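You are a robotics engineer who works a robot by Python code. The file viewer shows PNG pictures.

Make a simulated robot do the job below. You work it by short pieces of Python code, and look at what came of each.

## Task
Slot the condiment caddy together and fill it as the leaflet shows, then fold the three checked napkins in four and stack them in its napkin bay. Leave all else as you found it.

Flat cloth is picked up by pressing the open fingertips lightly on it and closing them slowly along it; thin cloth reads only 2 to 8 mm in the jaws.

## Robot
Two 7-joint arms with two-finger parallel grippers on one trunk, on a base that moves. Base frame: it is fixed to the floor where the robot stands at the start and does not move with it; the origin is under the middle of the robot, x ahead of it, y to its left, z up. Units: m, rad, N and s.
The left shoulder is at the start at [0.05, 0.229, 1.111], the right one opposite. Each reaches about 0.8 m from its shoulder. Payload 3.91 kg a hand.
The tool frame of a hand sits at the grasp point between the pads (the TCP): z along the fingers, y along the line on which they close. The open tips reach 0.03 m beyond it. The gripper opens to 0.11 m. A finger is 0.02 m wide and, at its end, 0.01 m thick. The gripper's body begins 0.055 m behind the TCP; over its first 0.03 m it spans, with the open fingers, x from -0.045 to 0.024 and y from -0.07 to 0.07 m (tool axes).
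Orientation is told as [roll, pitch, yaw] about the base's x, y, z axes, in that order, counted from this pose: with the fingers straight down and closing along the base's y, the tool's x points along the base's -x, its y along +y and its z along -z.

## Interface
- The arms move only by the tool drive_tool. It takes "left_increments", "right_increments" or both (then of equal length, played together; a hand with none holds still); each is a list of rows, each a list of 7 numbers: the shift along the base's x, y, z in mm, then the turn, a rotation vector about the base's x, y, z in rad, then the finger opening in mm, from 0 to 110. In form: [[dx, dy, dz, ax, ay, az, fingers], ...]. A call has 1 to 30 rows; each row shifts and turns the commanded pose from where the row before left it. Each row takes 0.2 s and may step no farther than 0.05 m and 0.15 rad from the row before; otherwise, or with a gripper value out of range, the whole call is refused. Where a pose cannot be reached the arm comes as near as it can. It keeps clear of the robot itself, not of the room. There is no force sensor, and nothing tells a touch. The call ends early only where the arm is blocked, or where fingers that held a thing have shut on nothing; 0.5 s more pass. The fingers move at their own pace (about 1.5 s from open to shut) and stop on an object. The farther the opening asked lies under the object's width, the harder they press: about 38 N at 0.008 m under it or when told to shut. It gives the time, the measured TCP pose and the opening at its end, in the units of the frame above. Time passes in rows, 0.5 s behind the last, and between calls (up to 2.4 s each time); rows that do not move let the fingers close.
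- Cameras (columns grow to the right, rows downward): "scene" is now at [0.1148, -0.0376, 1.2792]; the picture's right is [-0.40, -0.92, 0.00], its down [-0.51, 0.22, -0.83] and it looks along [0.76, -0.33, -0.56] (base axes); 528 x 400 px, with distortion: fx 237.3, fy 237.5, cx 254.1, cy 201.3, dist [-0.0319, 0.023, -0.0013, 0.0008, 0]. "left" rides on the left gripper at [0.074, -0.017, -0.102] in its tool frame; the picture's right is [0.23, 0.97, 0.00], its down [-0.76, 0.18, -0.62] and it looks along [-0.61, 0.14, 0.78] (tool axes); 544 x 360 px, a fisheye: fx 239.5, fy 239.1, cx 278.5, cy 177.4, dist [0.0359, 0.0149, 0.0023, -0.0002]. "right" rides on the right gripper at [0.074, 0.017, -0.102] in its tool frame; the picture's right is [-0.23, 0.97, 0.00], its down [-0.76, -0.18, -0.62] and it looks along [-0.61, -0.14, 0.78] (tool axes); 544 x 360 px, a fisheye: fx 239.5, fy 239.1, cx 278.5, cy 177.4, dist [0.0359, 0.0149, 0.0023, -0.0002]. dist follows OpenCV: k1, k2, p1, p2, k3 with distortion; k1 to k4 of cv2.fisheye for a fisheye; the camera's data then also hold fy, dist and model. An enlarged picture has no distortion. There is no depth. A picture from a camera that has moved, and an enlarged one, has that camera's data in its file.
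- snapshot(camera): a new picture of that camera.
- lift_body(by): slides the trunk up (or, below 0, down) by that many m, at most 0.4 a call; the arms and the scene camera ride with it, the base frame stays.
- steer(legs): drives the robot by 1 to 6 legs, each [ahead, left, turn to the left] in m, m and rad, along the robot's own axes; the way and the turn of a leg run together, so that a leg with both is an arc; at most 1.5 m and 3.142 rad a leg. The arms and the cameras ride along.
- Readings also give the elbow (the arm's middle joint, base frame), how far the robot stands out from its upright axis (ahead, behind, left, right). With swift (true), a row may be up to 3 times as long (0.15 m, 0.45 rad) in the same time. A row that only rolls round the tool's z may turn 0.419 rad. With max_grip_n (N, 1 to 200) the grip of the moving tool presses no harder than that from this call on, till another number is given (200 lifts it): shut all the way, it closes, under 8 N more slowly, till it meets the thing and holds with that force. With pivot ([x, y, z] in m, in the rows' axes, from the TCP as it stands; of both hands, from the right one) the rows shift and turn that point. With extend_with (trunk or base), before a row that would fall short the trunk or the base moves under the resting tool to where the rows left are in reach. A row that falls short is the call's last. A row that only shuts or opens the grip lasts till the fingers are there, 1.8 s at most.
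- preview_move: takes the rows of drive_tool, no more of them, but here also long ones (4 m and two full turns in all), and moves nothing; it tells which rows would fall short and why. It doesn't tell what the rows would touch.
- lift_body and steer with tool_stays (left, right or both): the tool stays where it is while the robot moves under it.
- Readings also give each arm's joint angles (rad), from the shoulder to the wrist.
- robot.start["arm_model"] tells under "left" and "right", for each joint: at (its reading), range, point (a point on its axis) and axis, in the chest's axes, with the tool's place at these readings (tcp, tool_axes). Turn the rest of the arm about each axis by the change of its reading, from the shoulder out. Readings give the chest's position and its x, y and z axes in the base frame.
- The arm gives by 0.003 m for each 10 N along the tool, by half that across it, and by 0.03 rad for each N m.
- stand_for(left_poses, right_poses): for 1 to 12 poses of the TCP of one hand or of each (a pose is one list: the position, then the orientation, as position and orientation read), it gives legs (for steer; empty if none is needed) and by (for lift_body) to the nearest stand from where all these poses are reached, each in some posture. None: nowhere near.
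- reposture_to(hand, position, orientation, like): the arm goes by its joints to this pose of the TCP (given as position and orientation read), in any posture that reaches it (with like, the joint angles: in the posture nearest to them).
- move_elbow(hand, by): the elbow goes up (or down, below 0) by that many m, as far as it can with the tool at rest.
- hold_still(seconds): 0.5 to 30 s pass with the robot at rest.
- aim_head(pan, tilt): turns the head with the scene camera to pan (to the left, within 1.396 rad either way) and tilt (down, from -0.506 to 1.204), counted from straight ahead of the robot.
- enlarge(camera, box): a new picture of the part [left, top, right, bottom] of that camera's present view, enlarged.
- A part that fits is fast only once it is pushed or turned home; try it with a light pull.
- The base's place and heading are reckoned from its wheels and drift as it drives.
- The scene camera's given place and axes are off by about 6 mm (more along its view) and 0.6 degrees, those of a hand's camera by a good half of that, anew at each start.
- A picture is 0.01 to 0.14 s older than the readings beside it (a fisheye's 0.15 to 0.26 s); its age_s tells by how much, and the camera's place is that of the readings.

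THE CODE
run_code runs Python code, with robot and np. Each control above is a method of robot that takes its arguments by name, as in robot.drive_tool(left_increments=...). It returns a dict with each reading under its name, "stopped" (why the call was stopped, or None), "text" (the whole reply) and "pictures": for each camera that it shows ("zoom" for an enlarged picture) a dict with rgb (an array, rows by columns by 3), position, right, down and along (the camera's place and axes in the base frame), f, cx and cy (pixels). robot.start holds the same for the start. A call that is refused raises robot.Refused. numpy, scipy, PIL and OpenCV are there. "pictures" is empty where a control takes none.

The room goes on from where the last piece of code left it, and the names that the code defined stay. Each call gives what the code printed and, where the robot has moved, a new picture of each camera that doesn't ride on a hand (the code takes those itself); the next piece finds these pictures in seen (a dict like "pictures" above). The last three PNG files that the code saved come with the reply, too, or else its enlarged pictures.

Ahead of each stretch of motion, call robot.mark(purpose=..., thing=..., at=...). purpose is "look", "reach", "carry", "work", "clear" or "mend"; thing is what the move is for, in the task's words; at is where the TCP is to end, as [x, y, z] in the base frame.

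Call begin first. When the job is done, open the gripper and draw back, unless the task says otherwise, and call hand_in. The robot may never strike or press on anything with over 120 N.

Request:
begin()

```text
The code runs in /workdir/runs/start0.
clock: 0.0
left_position: [0.3708, 0.3963, 0.9523]
left_orientation: [-0.005, 0.0, 0.007]
left_opening: 0.11
left_joint angles: [1.333, 1.45, -1.21, 1.998, -1.539, 1.693, -2.588]
left_elbow: [0.1061, 0.5349, 1.1042]
right_position: [0.3088, -0.2846, 1.0417]
right_orientation: [-0.003, -0.009, -0.004]
right_opening: 0.11
right_joint angles: [-0.18, 2.075, 0.471, 2.286, -1.037, 1.429, -2.293]
right_elbow: [0.0959, -0.496, 1.2631]
trunk travel left (down, up): [-0.331, 0.172]
robot x, y, heading: [-0.0016, 0.0002, -0.001]
stands out: [0.42, 0.3, 0.6, 0.57]
chest position: [-0.0002, -0.0001, 1.1108]
chest axes: [[1.0, 0.0, 0.0], [0.0, 1.0, 0.0], [0.0, 0.0, 1.0]]
head pan, tilt: [-0.414, 0.592]
at 0 s; pictures: scene
```

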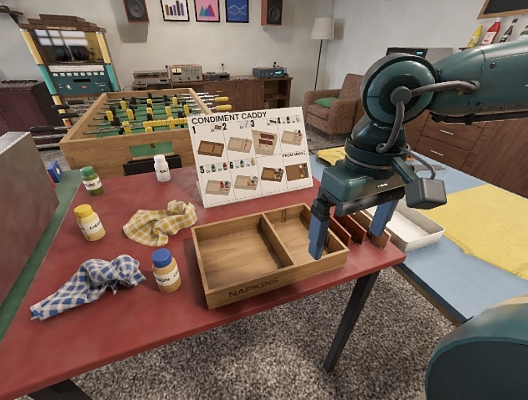

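```python
from PIL import Image
import json
print(robot.start.keys())
print(robot.start['arm_model'])
def save(p,name): Image.fromarray(p['rgb']).save(name)
r=robot.enlarge(camera='scene',box=[180,100,325,212])
print(r['pictures']['zoom']['rgb'].shape, {k:v for k,v in r['pictures']['zoom'].items() if k!='rgb'})
save(r['pictures']['zoom'],'leaf.png')
r=robot.snapshot(camera='left'); save(r['pictures']['left'],'l.png')
r=robot.snapshot(camera='right'); save(r['pictures']['right'],'r.png')
```

```text
dict_keys(['stopped', 'text', 'clock', 'left_position', 'left_orientation', 'left_opening', 'left_joint angles', 'left_elbow', 'right_position', 'right_orientation', 'right_opening', 'right_joint angles', 'right_elbow', 'trunk travel left (down, up)', 'robot x, y, heading', 'stands out', 'chest position', 'chest axes', 'head pan, tilt', 'pictures', 'arm_model'])
{'left': {'at': [1.33326, 1.45037, -1.21004, 1.9991, -1.53973, 1.69279, -2.58815], 'range': [[-1.15192, 2.96706], [-0.40143, 2.56563], [-2.56563, 2.56563], [0.03491, 2.51327], [-2.86234, 2.86234], [-2.00713, 2.00713], [-3.00197, 3.00197]], 'point': [[0.05, 0.1646, 0.0], [0.05, 0.229, 0.0], [0.0609, 0.3213, -0.0026], [0.1059, 0.5345, -0.0063], [0.1977, 0.5022, 0.0063], [0.3707, 0.3973, 0.0318], [0.3707, 0.3969, -0.0232]], 'axis': [[0.0, -1.0, 0.0], [0.2353, 0.0, 0.9719], [-0.1168, -0.9928, 0.0283], [0.1206, -0.0424, -0.9918], [-0.8482, 0.5146, -0.1251], [0.5192, 0.8546, -0.0047], [-0.0005, 0.0058, 1.0]], 'slides': [False, False, False, False, False, False, False], 'tcp': [0.3708, 0.3962, -0.1582], 'tool_axes': [[-1.0, -0.0076, -0.0004], [-0.0076, 1.0, -0.0058], [0.0005, -0.0058, -1.0]]}, 'right': {'at': [-0.17942, 2.07589, 0.47141, 2.28708, -1.03655, 1.42925, -2.29284], 'range': [[-1.15192, 2.96706], [-0.40143, 2.56563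], [-2.56563, 2.56563], [0.03491, 2.51327], [-2.86234, 2.86234], [-2.00713, 2.00713], [-3.00197, 3.00197]], 'point': [[0.05, -0.1646, 0.0], [0.05, -0.229, 0.0], [0.058, -0.3104, 0.0443], [0.0957, -0.4959, 0.1523], [0.1726, -0.4351, 0.1493], [0.3069, -0.2841, 0.1212], [0.3073, -0.2843, 0.0662]], 'axis': [[0.0, -1.0, 0.0], [-0.984, 0.0, 0.1784], [0.0863, -0.8751, 0.4762], [-0.3078, 0.4311, 0.8482], [0.658, 0.7403, -0.1375], [-0.7482, 0.6635, -0.0083], [0.0086, -0.0028, -1.0]], 'slides': [False, False, False, False, False, False, False], 'tcp': [0.3085, -0.2846, -0.0688], 'tool_axes': [[-1.0, 0.0033, -0.0086], [0.0033, 1.0, -0.0028], [0.0086, -0.0028, -1.0]]}}
(399, 528, 3) {'position': array([ 0.1148, -0.0376,  1.2792]), 'right': array([-0.4023, -0.9155,  0.    ]), 'down': array([-0.5113,  0.2247, -0.8295]), 'along': array([ 0.7594, -0.3337, -0.5584]), 'f': 841.7, 'cx': 270.0, 'cy': 361.1, 'age_s': 0.042}
at 0 s; pictures: leaf.png, l.png, r.png
```

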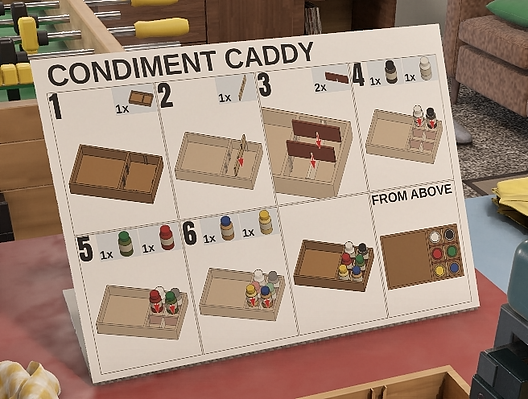

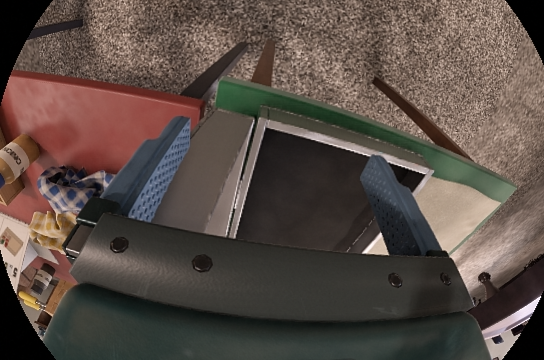

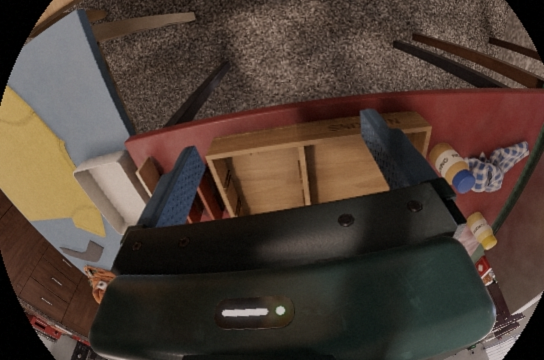

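```python
def zoom(cam,box,name=None):
    r=robot.enlarge(camera=cam,box=box); p=r['pictures']['zoom']
    if name: save(p,name)
    return p
a=zoom('scene',[188,115,258,168],'a.png')
b=zoom('scene',[245,108,315,161],'b.png')
c=zoom('scene',[250,148,320,201],'c.png')
```

```text
at 0 s; pictures: a.png, b.png, c.png
```

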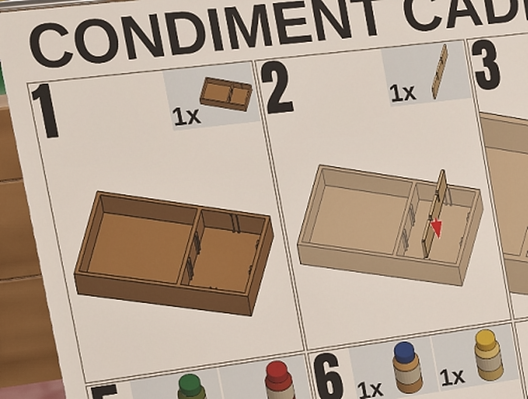

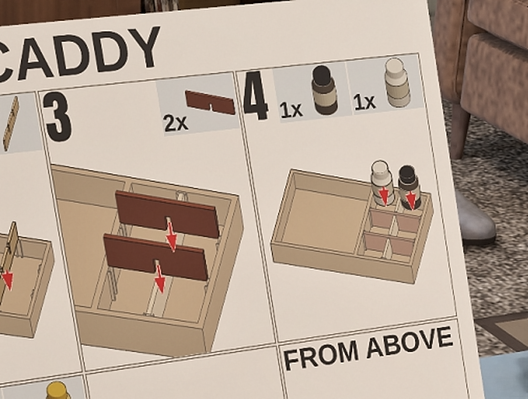

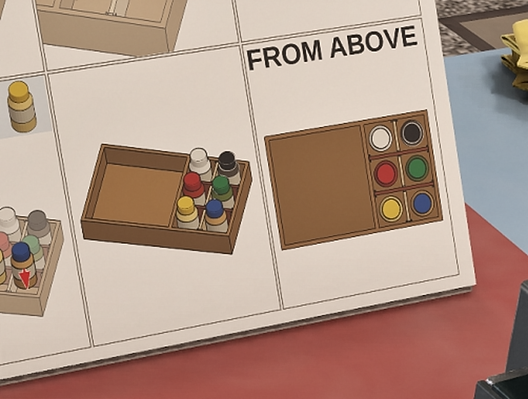

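```python
a=zoom('scene',[195,158,265,211],'a.png')
b=zoom('scene',[180,190,356,323],'b.png')
c=zoom('scene',[20,140,220,340],'c.png')
```

```text
at 0 s; pictures: a.png, b.png, c.png
```

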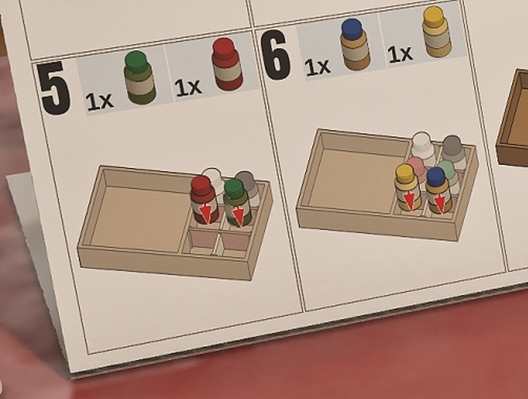

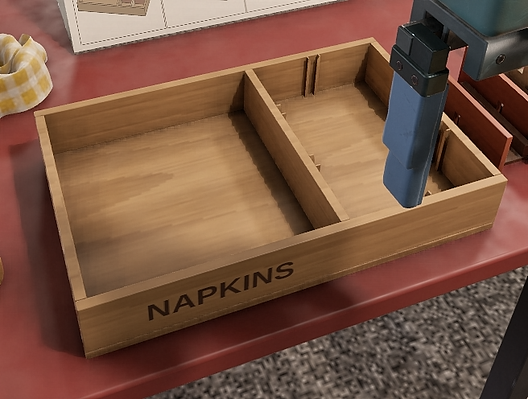

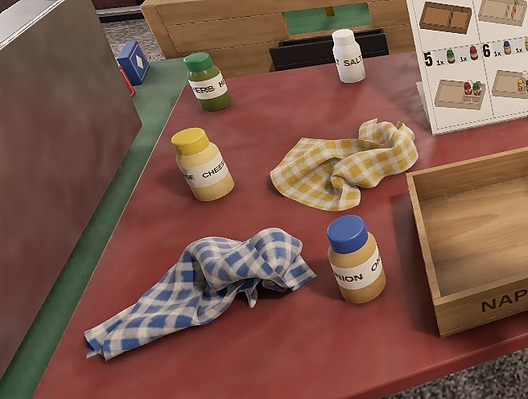

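```python
a=zoom('scene',[300,120,528,300],'a.png')
b=zoom('right',[0,60,240,330],'b.png')
c=zoom('right',[380,90,544,330],'c.png')
```

```text
at 0 s; pictures: a.png, b.png, c.png
```

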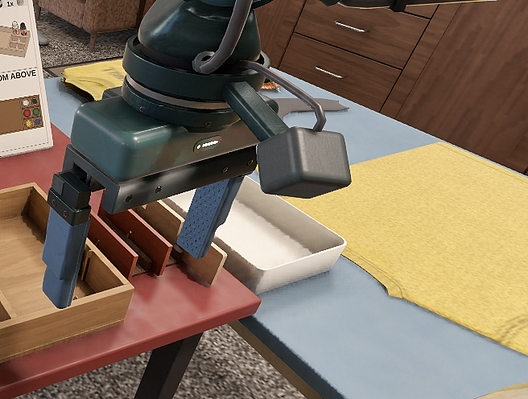

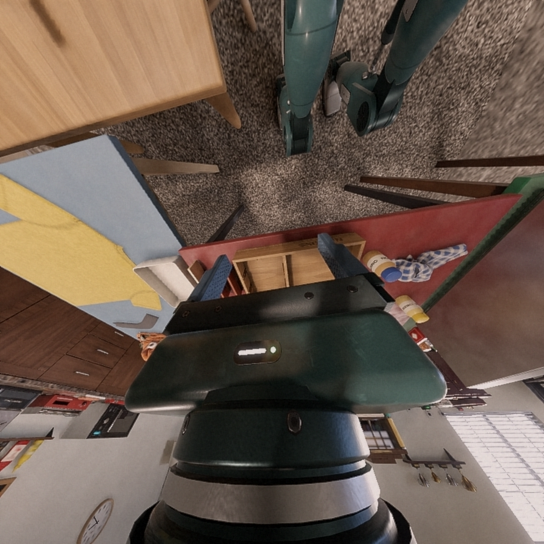

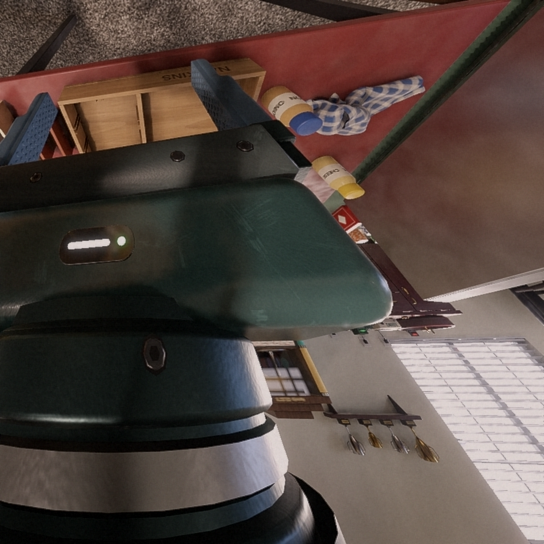

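```python
import cv2
S0=robot.start['pictures']['scene']
print({k:v for k,v in S0.items() if k!='rgb'})
robot.mark(purpose='look',thing='the missing jars and napkin',at=[0.3088,-0.2846,1.0417])
r=robot.aim_head(pan=0.25,tilt=0.55)
print(r['text'])
S1=r['pictures'].get('scene') or robot.snapshot(camera='scene')['pictures']['scene']
```

```text
{'position': array([ 0.1148, -0.0376,  1.2792]), 'right': array([-0.4023, -0.9155,  0.    ]), 'down': array([-0.5113,  0.2247, -0.8295]), 'along': array([ 0.7594, -0.3337, -0.5584]), 'f': 237.3, 'cx': 254.1, 'cy': 201.3, 'fy': 237.5, 'dist': array([-0.0319,  0.023 , -0.0013,  0.0008,  0.    ]), 'model': 'radial', 'age_s': 0.042}
clock: 1.4
left_position: [0.3708, 0.3963, 0.9523]
left_orientation: [-0.005, 0.0, 0.007]
left_opening: 0.11
left_joint angles: [1.333, 1.45, -1.21, 1.998, -1.539, 1.693, -2.588]
left_elbow: [0.1061, 0.5349, 1.1042]
right_position: [0.3088, -0.2846, 1.0417]
right_orientation: [-0.003, -0.009, -0.004]
right_opening: 0.11
right_joint angles: [-0.18, 2.075, 0.471, 2.286, -1.037, 1.429, -2.293]
right_elbow: [0.0959, -0.496, 1.2631]
trunk travel left (down, up): [-0.331, 0.172]
robot x, y, heading: [-0.0016, 0.0002, -0.001]
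stands out: [0.42, 0.3, 0.6, 0.57]
chest position: [-0.0002, -0.0001, 1.1108]
chest axes: [[1.0, 0.0, 0.0], [0.0, 1.0, 0.0], [0.0, 0.0, 1.0]]
head pan, tilt: [0.25, 0.548]
at 1 s; pictures: scene
```

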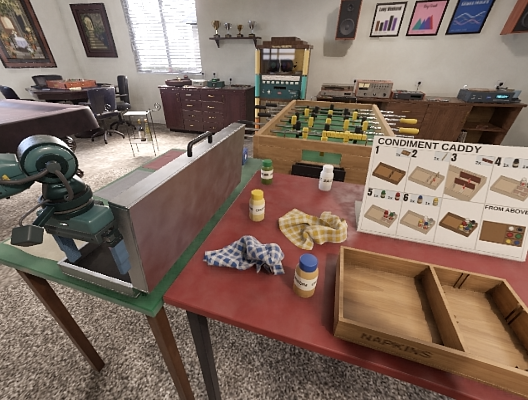

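```python
z1=zoom('scene',[0,100,264,300],'a.png')
r=robot.aim_head(pan=-1.0,tilt=0.5)
S2=r['pictures'].get('scene') or robot.snapshot(camera='scene')['pictures']['scene']
```

```text
at 3 s; pictures: scene, a.png
```

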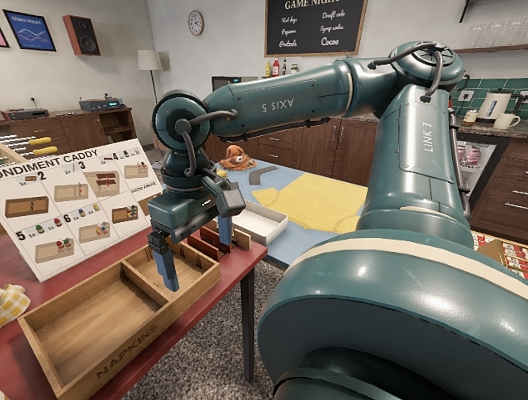

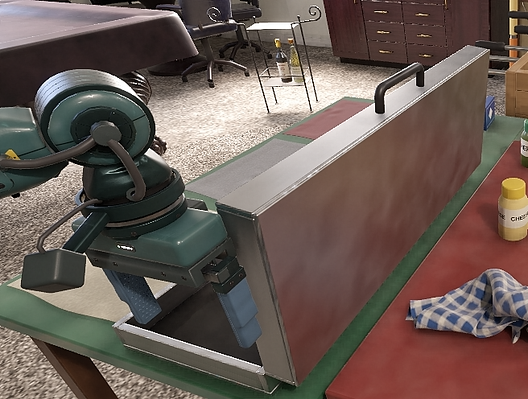

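```python
z1=zoom('scene',[195,130,305,213],'a.png')
z2=zoom('scene',[170,195,300,293],'b.png')
z3=zoom('left',[0,100,160,340],'c.png')
```

```text
at 3 s; pictures: a.png, b.png, c.png
```

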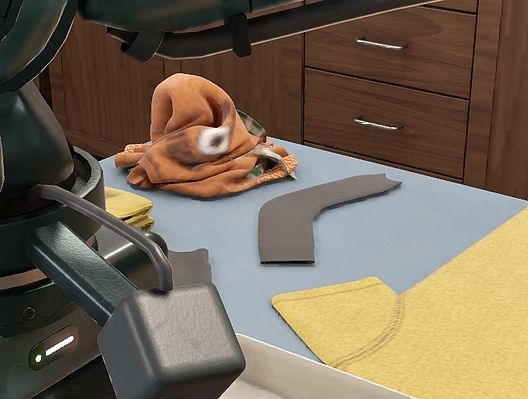

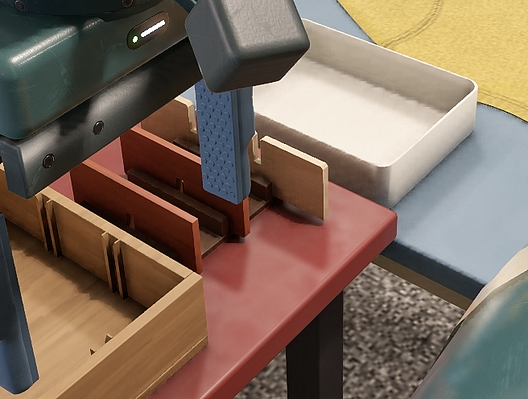

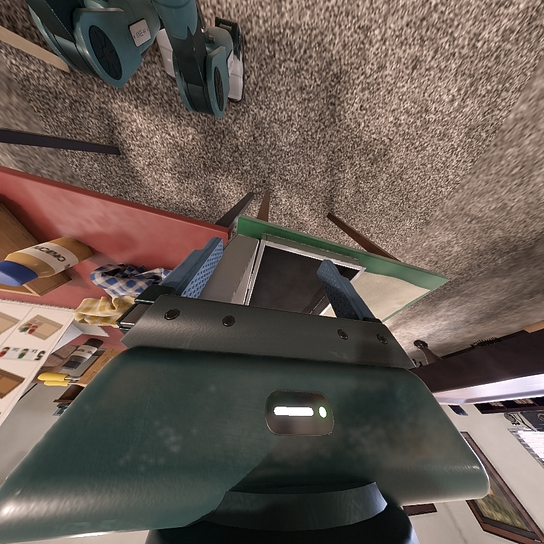

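```python
z3=zoom('left',[15,240,75,320],'c.png')
print({k:v for k,v in z3.items() if k!='rgb'})
def ray(p,uv):
    uv=np.array(uv,float).reshape(-1,2)
    fx=p['f']; fy=p.get('fy',fx)
    K=np.array([[fx,0,p['cx']],[0,fy,p['cy']],[0,0,1.]])
    m=p.get('model')
    if m is None: n=(uv-[p['cx'],p['cy']])/[fx,fy]
    elif m=='radial': n=cv2.undistortPoints(uv.reshape(-1,1,2),K,np.array(p['dist'],float)).reshape(-1,2)
    else:
        d=(uv-[p['cx'],p['cy']])/[fx,fy]; td=np.linalg.norm(d,axis=1); t=td.copy(); k=p['dist']
        for _ in range(20):
            f=t*(1+k[0]*t**2+k[1]*t**4+k[2]*t**6+k[3]*t**8)-td
            df=1+3*k[0]*t**2+5*k[1]*t**4+7*k[2]*t**6+9*k[3]*t**8
            t-=f/df
        u=d/np.maximum(td,1e-9)[:,None]
        v=np.c_[u*np.sin(t)[:,None],np.cos(t)]
        R=np.array([p['right'],p['down'],p['along']])
        return v@R
    v=np.c_[n,np.ones(len(n))]; v/=np.linalg.norm(v,axis=1)[:,None]
    return v@np.array([p['right'],p['down'],p['along']])
def hit(p,uv,z):
    d=ray(p,uv); o=np.array(p['position']); t=(z-o[2])/d[:,2]
    return (o+d*t[:,None]).squeeze()
def proj(p,X):
    X=np.array(X,float).reshape(-1,3); R=np.array([p['right'],p['down'],p['along']])
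    c=(X-np.array(p['position']))@R.T
    fx=p['f']; fy=p.get('fy',fx); m=p.get('model')
    if m is None: n=c[:,:2]/c[:,2:]
    elif m=='radial':
        K=np.array([[fx,0,p['cx']],[0,fy,p['cy']],[0,0,1.]])
        return cv2.projectPoints(c,np.zeros(3),np.zeros(3),K,np.array(p['dist'],float))[0].reshape(-1,2)
    else:
        rr=np.linalg.norm(c[:,:2],axis=1); t=np.arctan2(rr,c[:,2]); k=p['dist']
        td=t*(1+k[0]*t**2+k[1]*t**4+k[2]*t**6+k[3]*t**8)
        n=c[:,:2]/np.maximum(rr,1e-9)[:,None]*td[:,None]
    return n*[fx,fy]+[p['cx'],p['cy']]
def tri(obs):
    A=np.zeros((3,3)); b=np.zeros(3); L=[]
    for p,uv in obs:
        d=ray(p,uv)[0]; o=np.array(p['position']); M=np.eye(3)-np.outer(d,d); A+=M; b+=M@o; L.append((o,M))
    X=np.linalg.solve(A,b)
    return X,[round(float(np.linalg.norm(M@(X-o))),4) for o,M in L]
np.set_printoptions(precision=4,suppress=True,linewidth=150)
L0=robot.snapshot(camera='left')['pictures']['left']; R0=robot.snapshot(camera='right')['pictures']['right']
print({k:v for k,v in L0.items() if k!='rgb'})
print({k:v for k,v in R0.items() if k!='rgb'})
def big(p,name,box=None,s=3):
    im=Image.fromarray(p['rgb'])
    if box: im=im.crop(box)
    im.resize((int(im.width*s),int(im.height*s)),Image.BICUBIC).save(name)
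big(R0,'a.png',None,2); big(S0,'b.png',None,2)
```

```text
{'position': array([0.296 , 0.3798, 1.053 ]), 'right': array([-0.2338,  0.9723, -0.0056]), 'down': array([0.7606, 0.1865, 0.6219]), 'along': array([ 0.6056,  0.1411, -0.7831]), 'f': 301.7, 'cx': 646.7, 'cy': -103.1, 'age_s': 0.254}
{'position': array([0.296 , 0.3798, 1.053 ]), 'right': array([-0.2338,  0.9723, -0.0056]), 'down': array([0.7606, 0.1865, 0.6219]), 'along': array([ 0.6056,  0.1411, -0.7831]), 'f': 239.5, 'cx': 278.5, 'cy': 177.4, 'fy': 239.1, 'dist': array([ 0.0359,  0.0149,  0.0023, -0.0002]), 'model': 'fisheye', 'age_s': 0.254}
{'position': array([ 0.2333, -0.2664,  1.1426]), 'right': array([ 0.2315,  0.9729, -0.001 ]), 'down': array([ 0.7558, -0.1792,  0.6298]), 'along': array([ 0.6125, -0.1466, -0.7768]), 'f': 239.5, 'cx': 278.5, 'cy': 177.4, 'fy': 239.1, 'dist': array([ 0.0359,  0.0149,  0.0023, -0.0002]), 'model': 'fisheye', 'age_s': 0.197}
at 3 s; pictures: c.png, a.png, b.png
```

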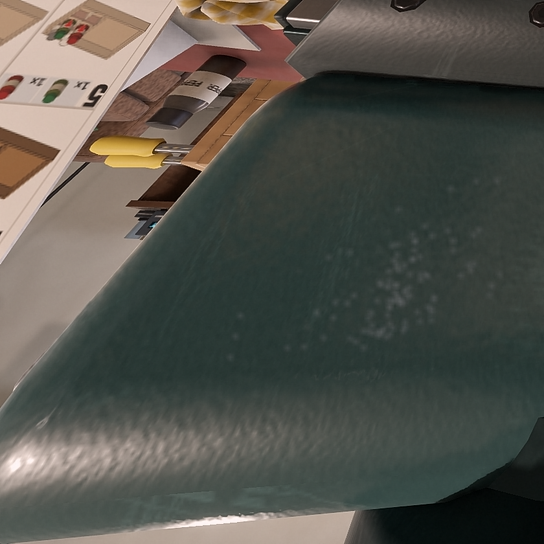

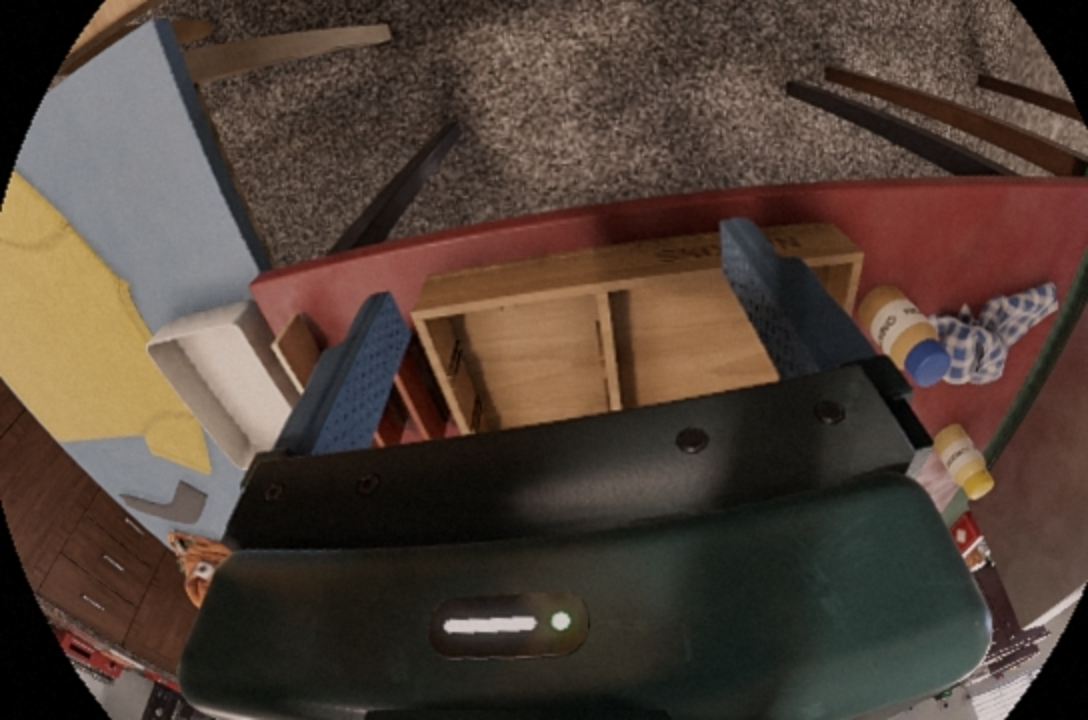

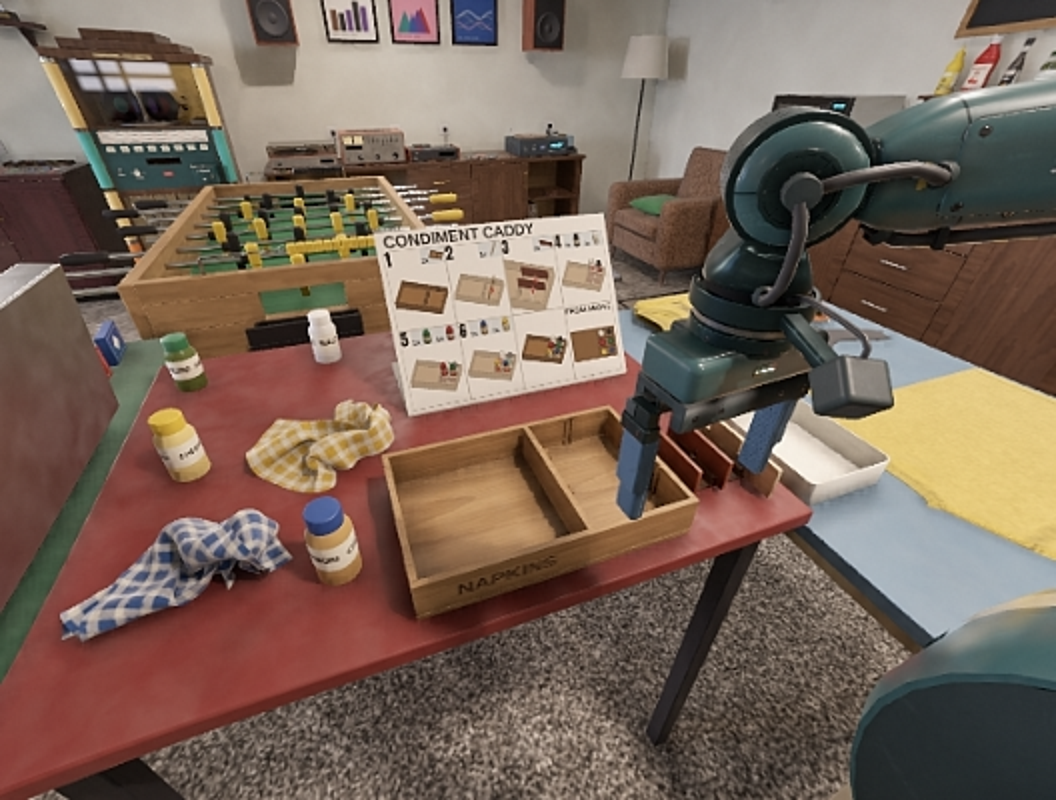

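```python
def h(u,v,s=2): return [(u+.5)/s-.5,(v+.5)/s-.5]
print('table corner',tri([(S0,h(811,512)),(R0,h(251,286))]))
print('caddy NL top',tri([(S0,h(410,586)),(R0,h(862,255))]))
print('caddy NR top',tri([(S0,h(698,499)),(R0,h(412,313))]))
print('caddy NL bot',tri([(S0,h(417,619)),(R0,h(833,224))]))
print('blue cap',tri([(S0,h(322,510)),(R0,h(929,364))]))
print('yellow cap',tri([(S0,h(166,417)),(R0,h(980,487))]))
```

```text
table corner (array([ 0.35  , -0.5725,  0.8177]), [0.0003, 0.0003])
caddy NL top (array([ 0.4333, -0.0653,  0.8388]), [0.0036, 0.0036])
caddy NR top (array([ 0.3927, -0.4102,  0.8658]), [0.0028, 0.0028])
caddy NL bot (array([ 0.4293, -0.0654,  0.7857]), [0.0023, 0.0023])
blue cap (array([0.5377, 0.0051, 0.877 ]), [0.0065, 0.0065])
yellow cap (array([0.814 , 0.1954, 0.8777]), [0.0074, 0.0074])
at 3 s; pictures: none, as the robot has not moved
```

```python
big(L0,'a.png',(0,60,272,340),4); big(S1,'b.png',(132,140,528,400),3)
```

```text
at 3 s; pictures: a.png, b.png
```

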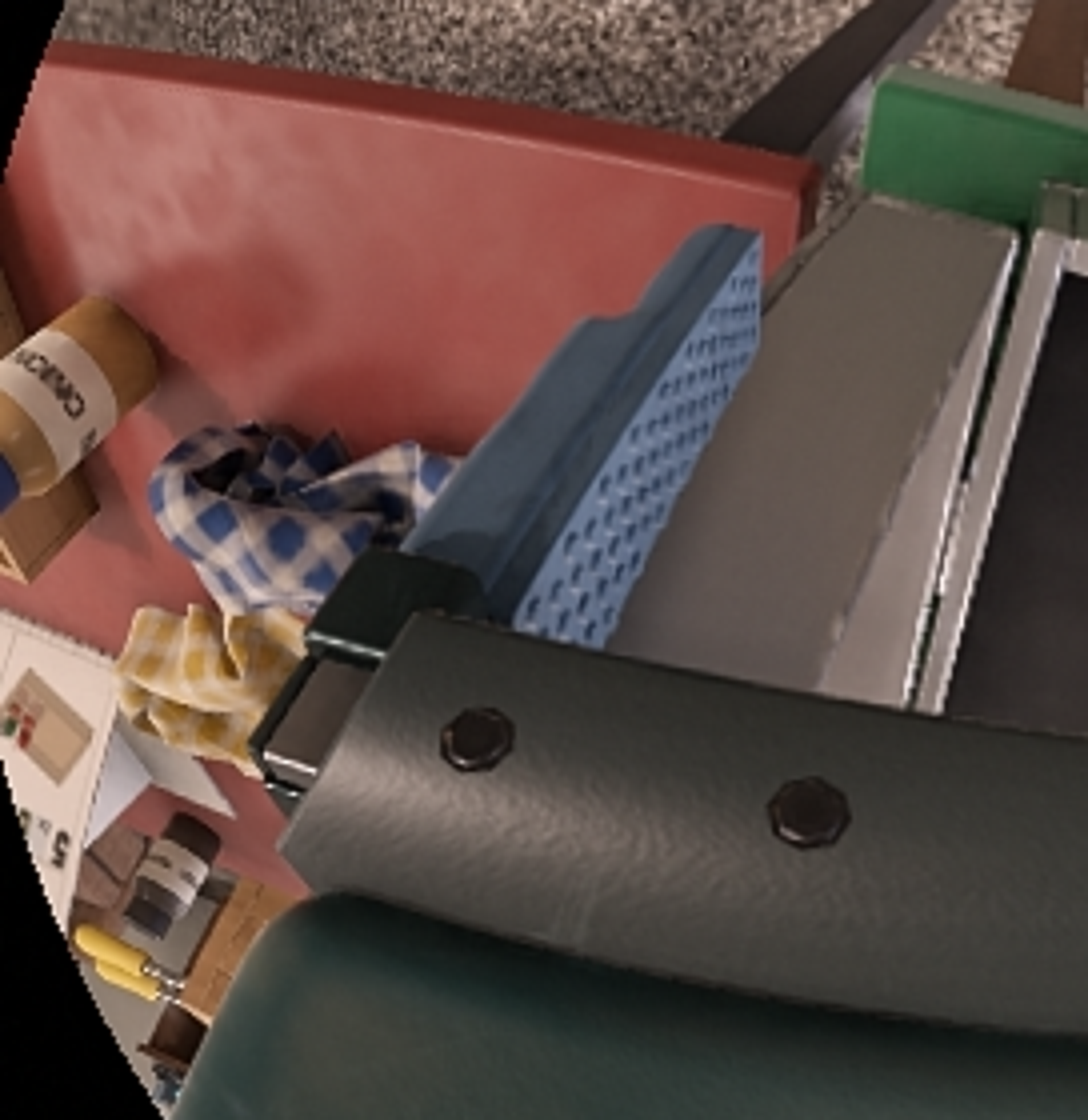

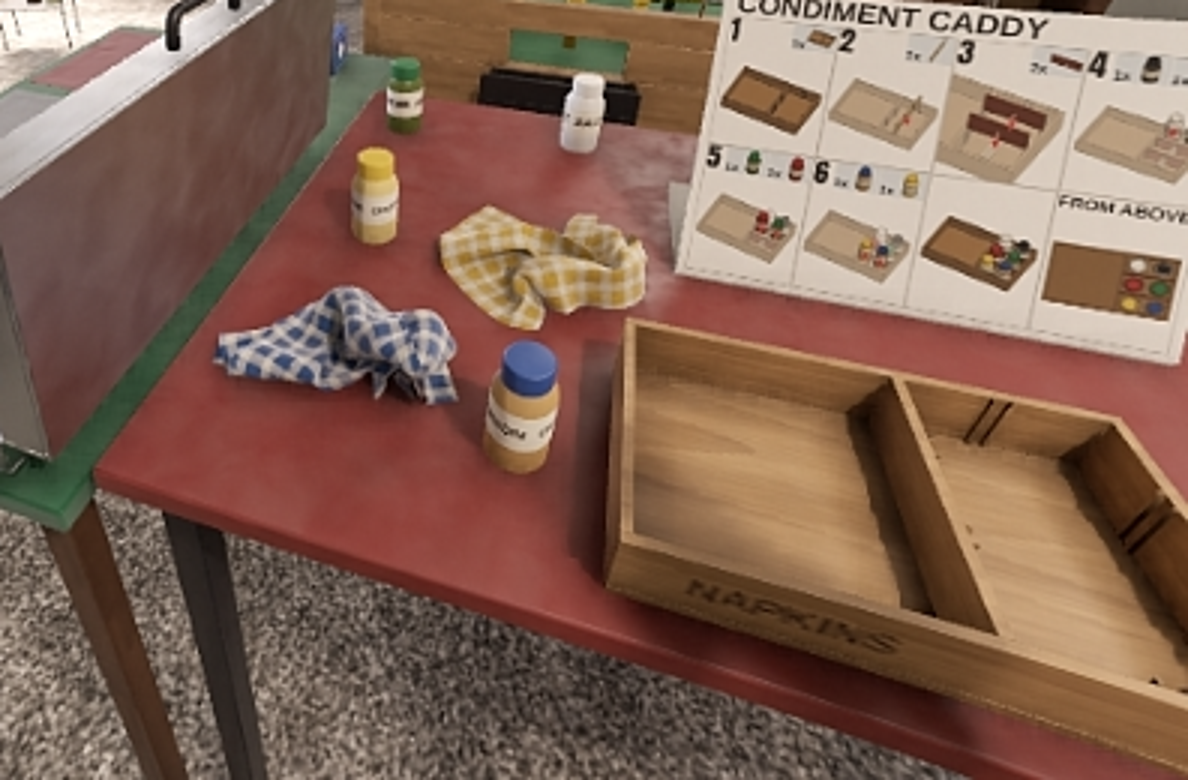

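```python
def hc(u,v,box,s): return [box[0]+(u+.5)/s-.5, box[1]+(v+.5)/s-.5]
bl=(0,60); b1=(132,140)
print('table L corner',tri([(S1,hc(96,470,b1,3)),(L0,hc(802,190,bl,4))]))
print('caddy FL top',tri([(S1,hc(628,318,b1,3)),(L0,hc(26,582,bl,4)),(S0,h(383,455))]))
print('leaflet BL',tri([(S1,hc(676,272,b1,3)),(L0,hc(119,660,bl,4)),(S0,h(408,416))]))
for z in (0.78,0.8):
  print('z',z)
  for n,p,uv in [('tabR',S0,h(811,512)),('tabL',S1,hc(96,470,b1,3)),('tabFL',S1,hc(384,90,b1,3)),('tabF',S1,hc(690,135,b1,3)),('green',S1,hc(405,125,b1,3)),('white',S1,hc(580,143,b1,3)),('yellow',S1,hc(374,232,b1,3)),('blue',S1,hc(517,448,b1,3)),('leafL',S1,hc(676,272,b1,3)),('leafR',S1,hc(1175,362,b1,3)),('black',L0,hc(192,835,bl,4))]:
    print(n,hit(p,uv,z))
```

```text
table L corner (array([0.4098, 0.3155, 0.8074]), [0.0005, 0.0005])
caddy FL top (array([ 0.6309, -0.0801,  0.8642]), [0.003, 0.0018, 0.0011])
leaflet BL (array([ 0.773 , -0.1443,  0.8166]), [0.0021, 0.0007, 0.0023])
z 0.78
tabR [ 0.3689 -0.6159  0.78  ]
tabL [0.4271 0.3324 0.78  ]
tabFL [1.2308 0.2772 0.78  ]
tabF [ 1.1832 -0.2172  0.78  ]
green [1.1078 0.2145 0.78  ]
white [ 1.1142 -0.0525  0.78  ]
yellow [0.8137 0.192  0.78  ]
blue [ 0.5358 -0.0014  0.78  ]
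leafL [ 0.8215 -0.1587  0.78  ]
leafR [ 0.7924 -0.6059  0.78  ]
black [ 1.1564 -0.3321  0.78  ]
z 0.8
tabR [ 0.3587 -0.5928  0.8   ]
tabL [0.415  0.3202 0.8   ]
tabFL [1.1867 0.2671 0.8   ]
tabF [ 1.141  -0.2076  0.8   ]
green [1.0686 0.2069 0.8   ]
white [ 1.0747 -0.0495  0.8   ]
yellow [0.7861 0.1853 0.8   ]
blue [ 0.5193 -0.0004  0.8   ]
leafL [ 0.7937 -0.1514  0.8   ]
leafR [ 0.7657 -0.5809  0.8   ]
black [ 1.0934 -0.2799  0.8   ]
at 3 s; pictures: none, as the robot has not moved
```

```python
Z2a=zoom('scene',[180,215,268,281],'a.png')
Z2b=zoom('scene',[120,235,228,316],'b.png')
Zr=zoom('right',[130,110,330,240],'c.png')
print({k:v for k,v in Zr.items() if k!='rgb'})
```

```text
{'position': array([ 0.2333, -0.2664,  1.1426]), 'right': array([ 0.2315,  0.9729, -0.001 ]), 'down': array([ 0.7558, -0.1792,  0.6298]), 'along': array([ 0.6125, -0.1466, -0.7768]), 'f': 577.8, 'cx': 414.9, 'cy': 278.9, 'age_s': 0.197}
at 3 s; pictures: a.png, b.png, c.png
```

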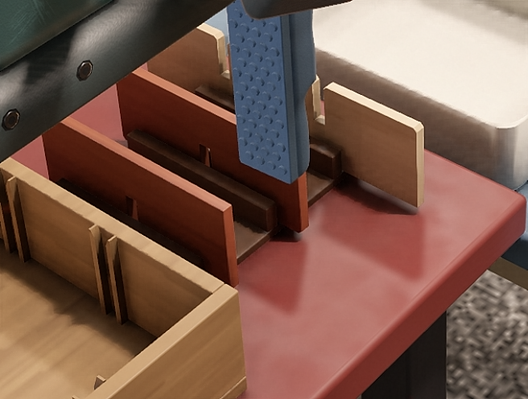

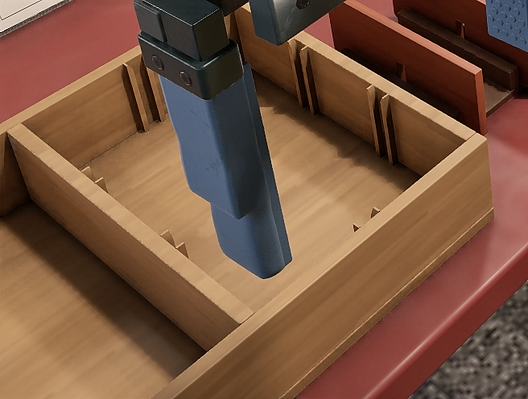

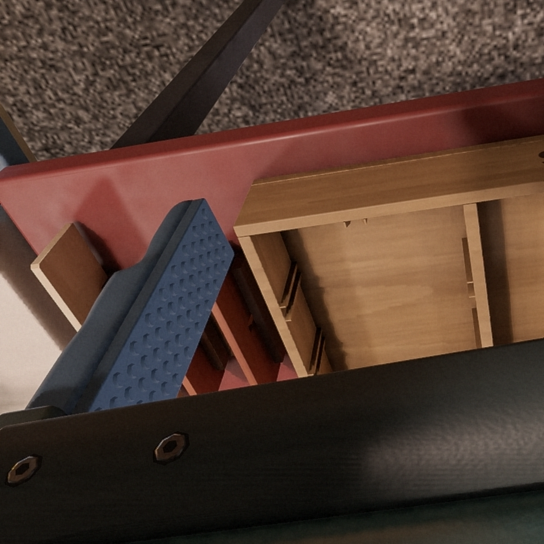

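```python
print('long near top',tri([(Z2a,(421,124)),(Zr,(33,266))]))
print('long near bot',tri([(Z2a,(420,207)),(Zr,(77,222))]))
print('caddy NR top',tri([(Z2a,(238,290)),(Z2b,(486,137)),(Zr,(234,228))]))
print('caddy NR bot',tri([(Z2b,(494,218)),(Zr,(254,179))]))
print('mid wall near top',tri([(Z2b,(248,318)),(Zr,(470,204))]))
for n,uv in [('long near bot',(420,207)),('r2 near bot',(305,231)),('r1 near bot',(235,286))]:
    print(n,hit(Z2a,uv,0.813))
for n,uv in [('long near top',(421,124)),('r1 near top',(228,207)),('r1 far top',(45,121)),('r2 far top',(120,74)),('long notch1',(318,85)),('notch2',(222,36))]:
    print(n,hit(Z2a,uv,0.865))
for n,uv in [('NL',h(410,586)),('NR',h(698,499)),('FL',h(383,455)),('FR',h(613,405))]: print(n,hit(S0,uv,0.868))
```

```text
long near top (array([ 0.3749, -0.5181,  0.8912]), [0.0013, 0.0013])
long near bot (array([ 0.3824, -0.5264,  0.8327]), [0.0016, 0.0016])
caddy NR top (array([ 0.3933, -0.4095,  0.8676]), [0.0014, 0.002, 0.0034])
caddy NR bot (array([ 0.3946, -0.4124,  0.8059]), [0.0027, 0.0027])
mid wall near top (array([ 0.4204, -0.276 ,  0.8496]), [0.0035, 0.0035])
long near bot [ 0.396  -0.5481  0.813 ]
r2 near bot [ 0.4342 -0.5019  0.813 ]
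r1 near bot [ 0.4384 -0.4531  0.813 ]
long near top [ 0.3955 -0.549   0.865 ]
r1 near top [ 0.435  -0.4498  0.865 ]
r1 far top [ 0.5534 -0.4507  0.865 ]
r2 far top [ 0.5508 -0.5003  0.865 ]
long notch1 [ 0.4583 -0.548   0.865 ]
notch2 [ 0.5297 -0.5564  0.865 ]
NL [ 0.4163 -0.0632  0.868 ]
NR [ 0.3943 -0.4081  0.868 ]
FL [ 0.6278 -0.0792  0.868 ]
FR [ 0.6044 -0.4286  0.868 ]
at 3 s; pictures: none, as the robot has not moved
```

```python
from scipy.spatial.transform import Rotation as Rot, Slerp
RB=np.diag([-1.,1,-1])
def Rm(rpy): return Rot.from_euler('xyz',rpy)
ST={}
CMD={}
def upd(r):
    for k,v in r.items():
        if k not in('pictures','text'): ST[k]=v
upd(r); 
for hd in('left','right'):
    CMD[hd]=[np.array(ST[hd+'_position'],float),Rm(ST[hd+'_orientation']),ST[hd+'_opening']*1000]
def sync(hd,op=None):
    CMD[hd]=[np.array(ST[hd+'_position'],float),Rm(ST[hd+'_orientation']),CMD[hd][2] if op is None else op]
def plan(hd,wps,start=None):
    """wps: list of dict(p,o,g,v(mm/row),w(rad/row),n). returns rows, end"""
    p,R,g=start or CMD[hd]; p=p.copy(); rows=[]
    for w in wps:
        p1=np.array(w.get('p',p),float)
        if 'd' in w: p1=p+np.array(w['d'],float)
        o=w.get('o'); R1=R if o is None else (o if isinstance(o,Rot) else Rm(o))
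        g1=w.get('g',g)
        rv=(R1*R.inv()).as_rotvec()
        n=w.get('n') or max(1,int(np.ceil(max(np.linalg.norm(p1-p)*1000/w.get('v',38),np.linalg.norm(rv)/w.get('w',0.13))-1e-6)))
        for i in range(n):
            gi=g1 if not w.get('ramp') else g+(g1-g)*(i+1)/n
            rows.append([*((p1-p)*1000/n),*(rv/n),float(gi)])
        p,R,g=p1,R1,g1
    return [[float(x) for x in r_] for r_ in rows],[p,R,g]
def show(hs=('left','right')):
    for hd in hs:
        print(hd,np.array(ST[hd+'_position']),np.array(ST[hd+'_orientation']),'open',ST[hd+'_opening'],'q',ST[hd+'_joint angles'],'elb',ST[hd+'_elbow'])
    print('t',ST['clock'],'base',ST['robot x, y, heading'],'chest',ST['chest position'])
def go(left=None,right=None,quiet=False,**kw):
    P={}
    if left is not None: P['left']=plan('left',left)
    if right is not None: P['right']=plan('right',right)
    n=max(len(v[0]) for v in P.values())
    for hd,(rows,e) in P.items():
        while len(rows)<n: rows.append([0,0,0,0,0,0,rows[-1][6]])
    for s in range(0,n,30):
        r=robot.drive_tool(**{hd+'_increments':v[0][s:s+30] for hd,v in P.items()},**kw); upd(r)
        if r['stopped']: break
    for hd,(rows,e) in P.items():
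        CMD[hd]=e
        if r['stopped']: sync(hd)
    if r['stopped']: print('STOPPED',r['stopped'])
    if not quiet: show(P.keys())
    global LAST; LAST=r
    return r
def prev(left=None,right=None):
    kw={}
    P={hd:plan(hd,w)[0] for hd,w in(('left',left),('right',right)) if w is not None}
    n=max(len(v) for v in P.values())
    for hd,rows in P.items():
        while len(rows)<n: rows.append([0,0,0,0,0,0,rows[-1][6]])
    r=robot.preview_move(**{hd+'_increments':v for hd,v in P.items()}); print(r['text']); return r
def snap(cam,name=None,s=2):
    p=robot.snapshot(camera=cam)['pictures'][cam]
    if name: big(p,name,None,s)
    return p
prev(right=[dict(p=[0.46,-0.40,1.02],o=[0,0,-0.06]),dict(p=[0.493,-0.553,0.96]),dict(p=[0.493,-0.553,0.87]),dict(p=[0.493,-0.553,0.96]),dict(p=[0.5,-0.35,0.96]),dict(p=[0.5,-0.35,0.87])])
prev(right=[dict(p=[0.493,-0.45,0.96],o=[0,0,-0.06]),dict(p=[0.5,-0.35,0.96],o=[0,0,1.5]),dict(p=[0.5,-0.35,0.87])])
prev(right=[dict(p=[0.493,-0.45,0.96],o=[0,0,-0.06]),dict(p=[0.5,-0.35,0.96],o=[0,0,-1.63]),dict(p=[0.5,-0.35,0.87])])
```

```text
right hand would fall short: row 10, 11 (row 10: joint 1, 7 at its end (1 is at the shoulder); short by 0.018 m and 0.0 rad; another posture of the arm reaches the last pose; with extend_with the robot looks for a place from which the rows are in reach)
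right hand would fall short: row 9, 10, 11, 12, 13, 14, 15, 16, 17, 18, 19 (row 9: joint 1, 7 at its end (1 is at the shoulder); short by 0.003 m and 0.07 rad; another posture of the arm reaches the last pose; with extend_with the robot looks for a place from which the rows are in reach)
every row is in reach
at 3 s; pictures: scene
```

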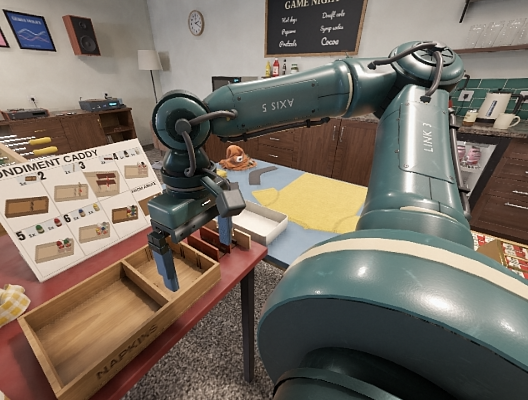

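```python
AM=robot.start['arm_model']
def fk(hd,q,chest=(0,0,1.1108),allp=False):
    m=AM[hd]; pts=[np.array(x,float) for x in m['point']]; ax=[np.array(x,float)/np.linalg.norm(x) for x in m['axis']]
    R=np.eye(3); t=np.zeros(3); P=[]; A=[]
    for i in range(7):
        P.append(R@pts[i]+t); A.append(R@ax[i])
        Ri=Rot.from_rotvec(ax[i]*(q[i]-m['at'][i])).as_matrix()
        t=t+R@(pts[i]-Ri@pts[i]); R=R@Ri
    p=R@np.array(m['tcp'])+t; T=R@np.array(m['tool_axes']).T
    c=np.array(chest)
    if allp: return p+c,T,[x+c for x in P],A
    return p+c,T
from scipy.optimize import least_squares
def ik(hd,p,Rr,q0,chest=(0,0,1.1108),wq=0.002):
    lo,hi=np.array(AM[hd]['range']).T; Rt=(Rr if isinstance(Rr,Rot) else Rm(Rr)).as_matrix()@RB; q0=np.clip(q0,lo+.03,hi-.03)
    def f(q):
        x,T=fk(hd,q,chest); return np.r_[x-p,0.3*Rot.from_matrix(T@Rt.T).as_rotvec(),wq*(q-q0)]
    s=least_squares(f,q0,bounds=(lo+.02,hi-.02)); return s.x,np.linalg.norm(s.fun[:6])
p,T,P,A=fk('right',ST['right_joint angles'],allp=True); print(p,P)
print(np.linalg.norm(P[3]-P[1]),np.linalg.norm(P[5]-P[3]),np.linalg.norm(p-P[5]))
q=np.array(ST['right_joint angles']); q[3]=0.04; p,T,P,A=fk('right',q,allp=True); print('max',np.linalg.norm(P[5]-P[1]))
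for q4 in(0.1,0.2,0.3,0.4,0.5,0.6):
    q[3]=q4; p,T,P,A=fk('right',q,allp=True); print(q4,np.linalg.norm(P[5]-P[1]))
print('foos',hit(S1,(255,135),0.9),hit(S1,(370,146),0.9))
print('green far',hit(S1,(262,159),0.81), 'lid',hit(S1,hc(48,457,b1,3),0.82),hit(S1,hc(325,128,b1,3),0.82))
WR=zoom('right',[200,0,400,60],'a.png'); WL=zoom('left',[100,0,300,60],'b.png')
```

```text
[ 0.3088 -0.2848  1.0419] [array([ 0.05  , -0.1646,  1.1108]), array([ 0.05  , -0.229 ,  1.1108]), array([ 0.058 , -0.3104,  1.155 ]), array([ 0.0957, -0.496 ,  1.2628]), array([ 0.1727, -0.4353,  1.2599]), array([ 0.3072, -0.2845,  1.2319]), array([ 0.3076, -0.2846,  1.1769])]
0.3106756987494411 0.3007189573359856 0.19000739459623192
max 0.6107624393199087
0.1 0.6113213517269137
0.2 0.6110306215106666
0.3 0.6092130392290453
0.4 0.6058731515444817
0.5 0.60101931326499
0.6 0.5946636666549154
foos [1.4321 0.3532 0.9   ] [ 1.3897 -0.2554  0.9   ]
green far [1.3051 0.282  0.81  ] lid [0.4036 0.3504 0.82  ] [0.9916 0.3086 0.82  ]
at 3 s; pictures: a.png, b.png
```

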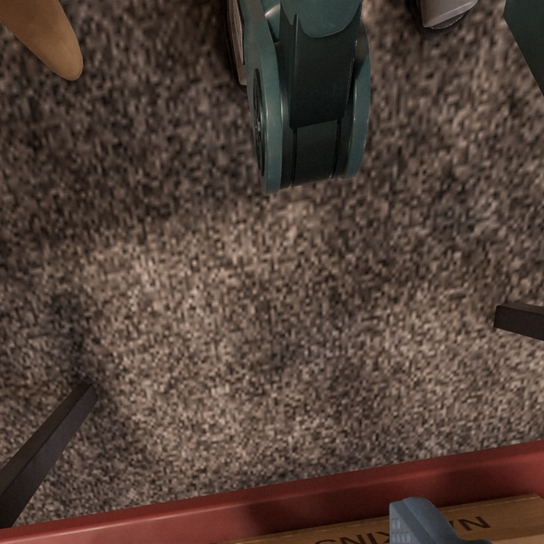

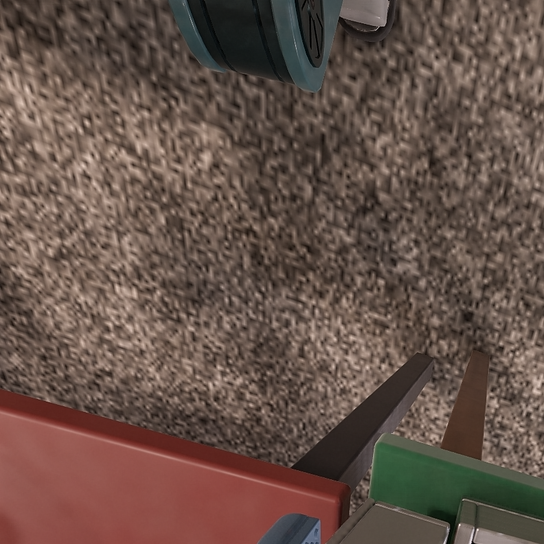

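```python
Y=-np.pi-0.06
prev(right=[dict(p=[0.40,-0.34,1.03],o=[0,0,-1.5]),dict(p=[0.46,-0.42,1.02],o=[0,0,Y]),dict(p=[0.493,-0.553,0.96]),dict(p=[0.493,-0.553,0.87])])
for yaw in (-0.06,Y):
  for ch in [(0,0,1.11),(0.1,-0.1,1.11),(0.2,-0.1,1.11),(0.2,0,1.11)]:
    for q0 in [ST['right_joint angles'],[1.0,1.2,1.0,1.5,-1.5,1.5,0.5],[1.0,1.2,-1.0,1.5,1.5,1.5,0.5]]:
        q,e=ik('right',np.array([0.493,-0.553,0.87]),[0,0,yaw],np.array(q0),ch); print(round(yaw,2),ch,q.round(2),round(e,4),fk('right',q,ch,True)[2][3])
```

```text
Traceback (most recent call last):
  File "code16", line 2, in <module>
    prev(right=[dict(p=[0.40,-0.34,1.03],o=[0,0,-1.5]),dict(p=[0.46,-0.42,1.02],o=[0,0,Y]),dict(p=[0.493,-0.553,0.96]),dict(p=[0.493,-0.553,0.87])])
    ~~~~^^^^^^^^^^^^^^^^^^^^^^^^^^^^^^^^^^^^^^^^^^^^^^^^^^^^^^^^^^^^^^^^^^^^^^^^^^^^^^^^^^^^^^^^^^^^^^^^^^^^^^^^^^^^^^^^^^^^^^^^^^^^^^^^^^^^^^^^^^^^
  File "code14", line 56, in prev
    r=robot.preview_move(**{hd+'_increments':v for hd,v in P.items()}); print(r['text']); return r
Refused: the rows must be a list of 1 to 30 entries
at 3 s; pictures: none, as the robot has not moved
```

```python
def prev(left=None,right=None):
    P={hd:plan(hd,[dict(x,n=x.get('pn',1)) for x in w])[0] for hd,w in(('left',left),('right',right)) if w is not None}
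    n=max(len(v) for v in P.values())
    for hd,rows in P.items():
        while len(rows)<n: rows.append([0,0,0,0,0,0,rows[-1][6]])
    r=robot.preview_move(**{hd+'_increments':v for hd,v in P.items()}); print(r['text']); return r
r=prev(right=[dict(p=[0.40,-0.34,1.03],o=[0,0,-1.5]),dict(p=[0.46,-0.42,1.02],o=[0,0,Y]),dict(p=[0.493,-0.553,0.96]),dict(p=[0.493,-0.553,0.87])])
print(r.keys())
for yaw in (-0.06,Y):
  for ch in [(0,0,1.11),(0.1,-0.1,1.11),(0.2,-0.1,1.11),(0.2,0,1.11)]:
    for q0 in [ST['right_joint angles'],[1.0,1.2,1.0,1.5,-1.5,1.5,0.5],[1.0,1.2,-1.0,1.5,1.5,1.5,0.5]]:
        q,e=ik('right',np.array([0.493,-0.553,0.87]),[0,0,yaw],np.array(q0),ch); print(round(yaw,2),ch,q.round(2),round(e,4),fk('right',q,ch,True)[2][3])
```

```text
every row is in reach
dict_keys(['stopped', 'text', 'every row is in reach', 'pictures'])
-0.06 (0, 0, 1.11) [-1.13  2.02  0.74  1.27 -1.32  1.19 -2.98] 0.0391 [ 0.1885 -0.5028  1.1587]
-0.06 (0, 0, 1.11) [ 0.83  0.64  0.17  1.03 -2.84  1.98  2.72] 0.0 [ 0.2454 -0.4165  0.9577]
-0.06 (0, 0, 1.11) [-1.05  2.32  0.15  1.03  2.53 -1.03 -0.28] 0.0002 [ 0.2455 -0.4533  1.1993]
-0.06 (0.1, -0.1, 1.11) [-0.62  1.91  0.24  1.79 -1.37  1.12 -2.76] 0.0 [ 0.2285 -0.6197  1.1865]
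-0.06 (0.1, -0.1, 1.11) [ 0.23  0.72  0.28  1.71 -2.43  1.99  2.98] 0.0633 [ 0.2203 -0.5382  0.8913]
-0.06 (0.1, -0.1, 1.11) [-0.57  2.28 -0.11  1.79  2.18 -0.77  0.2 ] 0.0001 [ 0.2748 -0.5664  1.2668]
-0.06 (0.2, -0.1, 1.11) [-0.72  1.24  0.72  2.12 -1.8   1.67 -2.77] 0.0 [ 0.2026 -0.6263  1.0333]
-0.06 (0.2, -0.1, 1.11) [-0.28  0.7   0.67  2.07 -2.26  1.99  2.98] 0.066 [ 0.2026 -0.5378  0.8849]
-0.06 (0.2, -0.1, 1.11) [-0.06  2.13 -0.54  2.12  1.85 -0.8   0.35] 0.0001 [ 0.2765 -0.5974  1.2642]
-0.06 (0.2, 0, 1.11) [-1.13  1.31  1.07  1.86 -1.73  1.54 -2.98] 0.0195 [ 0.1969 -0.533   1.0745]
-0.06 (0.2, 0, 1.11) [-0.26  0.95  0.68  1.79 -2.13  1.99  2.98] 0.0107 [ 0.2215 -0.4879  0.9407]
-0.06 (0.2, 0, 1.11) [-0.58  2.55 -0.75  1.81  0.07  0.53  2.21] 0.0002 [ 0.3993 -0.4144  1.3097]
-3.2 (0, 0, 1.11) [-1.13  2.55 -0.32  0.71 -2.84 -1.33 -2.98] 0.2758 [ 0.2872 -0.4081  1.2004]
-3.2 (0, 0, 1.11) [ 0.85  0.88 -0.29  1.03 -2.32  1.85 -0.2 ] 0.0001 [ 0.214  -0.4646  0.9912]
-3.2 (0, 0, 1.11) [ 0.94  0.39  0.6   1.03  2.84  1.98 -0.72] 0.0 [ 0.2879 -0.3585  0.9577]
-3.2 (0.1, -0.1, 1.11) [-1.13  2.55 -0.24  0.92 -2.84 -1.32 -2.98] 0.3036 [ 0.3881 -0.5069  1.2003]
-3.2 (0.1, -0.1, 1.11) [ 0.28  1.11 -0.09  1.79 -1.97  1.86  0.31] 0.0 [ 0.2078 -0.6056  0.9808]
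-3.2 (0.1, -0.1, 1.11) [ 0.99 -0.2   1.09  1.79  2.1   1.99 -1.28] 0.0001 [ 0.4116 -0.2861  0.9479]
-3.2 (0.2, -0.1, 1.11) [-0.88  2.55 -0.17  2.48 -2.84  0.62 -2.98] 0.3377 [ 0.4585 -0.5057  1.2577]
-3.2 (0.2, -0.1, 1.11) [-0.31  0.98  0.53  2.12 -2.    1.98  0.27] 0.0 [ 0.2169 -0.5919  0.9478]
-3.2 (0.2, -0.1, 1.11) [ 0.99 -0.24  1.24  2.12  2.    1.99 -1.63] 0.0001 [ 0.5085 -0.275   0.9463]
-3.2 (0.2, 0, 1.11) [-1.13  2.55 -0.48  0.97 -2.84 -1.23 -2.98] 0.3357 [ 0.4851 -0.4106  1.2008]
-3.2 (0.2, 0, 1.11) [-0.3   0.99  0.67  1.81 -2.07  1.96 -0.08] 0.0 [ 0.2175 -0.4958  0.9542]
-3.2 (0.2, 0, 1.11) [ 1.    0.09  1.28  1.81  2.1   1.99 -1.64] 0.0001 [ 0.511  -0.2746  0.9478]
at 3 s; pictures: scene
```

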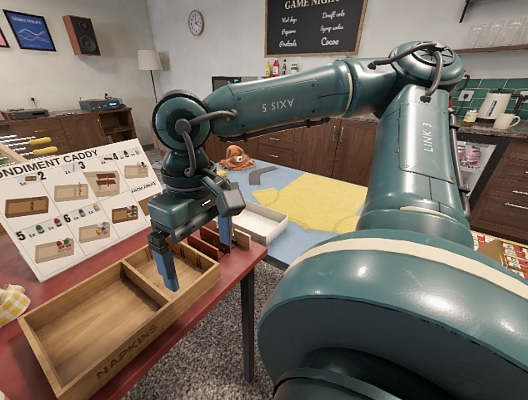

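```python
robot.mark(purpose='reach',thing='the long divider',at=[0.493,-0.553,0.87])
go(right=[dict(p=[0.385,-0.355,1.03],o=[0,0,-1.6],w=0.148,g=36),dict(p=[0.46,-0.43,1.01],o=[0,0,Y],w=0.148)])
R1=snap('right','a.png')
R1z=zoom('right',[150,20,420,290],'b.png')
```

```text
right [ 0.4594 -0.4293  1.0104] [ 0.005 -0.002  3.082] open 0.0358 q [-0.508, 2.358, 0.171, 1.548, -0.838, 1.206, 0.171] elb [0.175, -0.446, 1.2959]
t 8.1 base [-0.0016, 0.0002, -0.001] chest [-0.0002, 0.0, 1.1113]
at 8 s; pictures: scene, a.png, b.png
```

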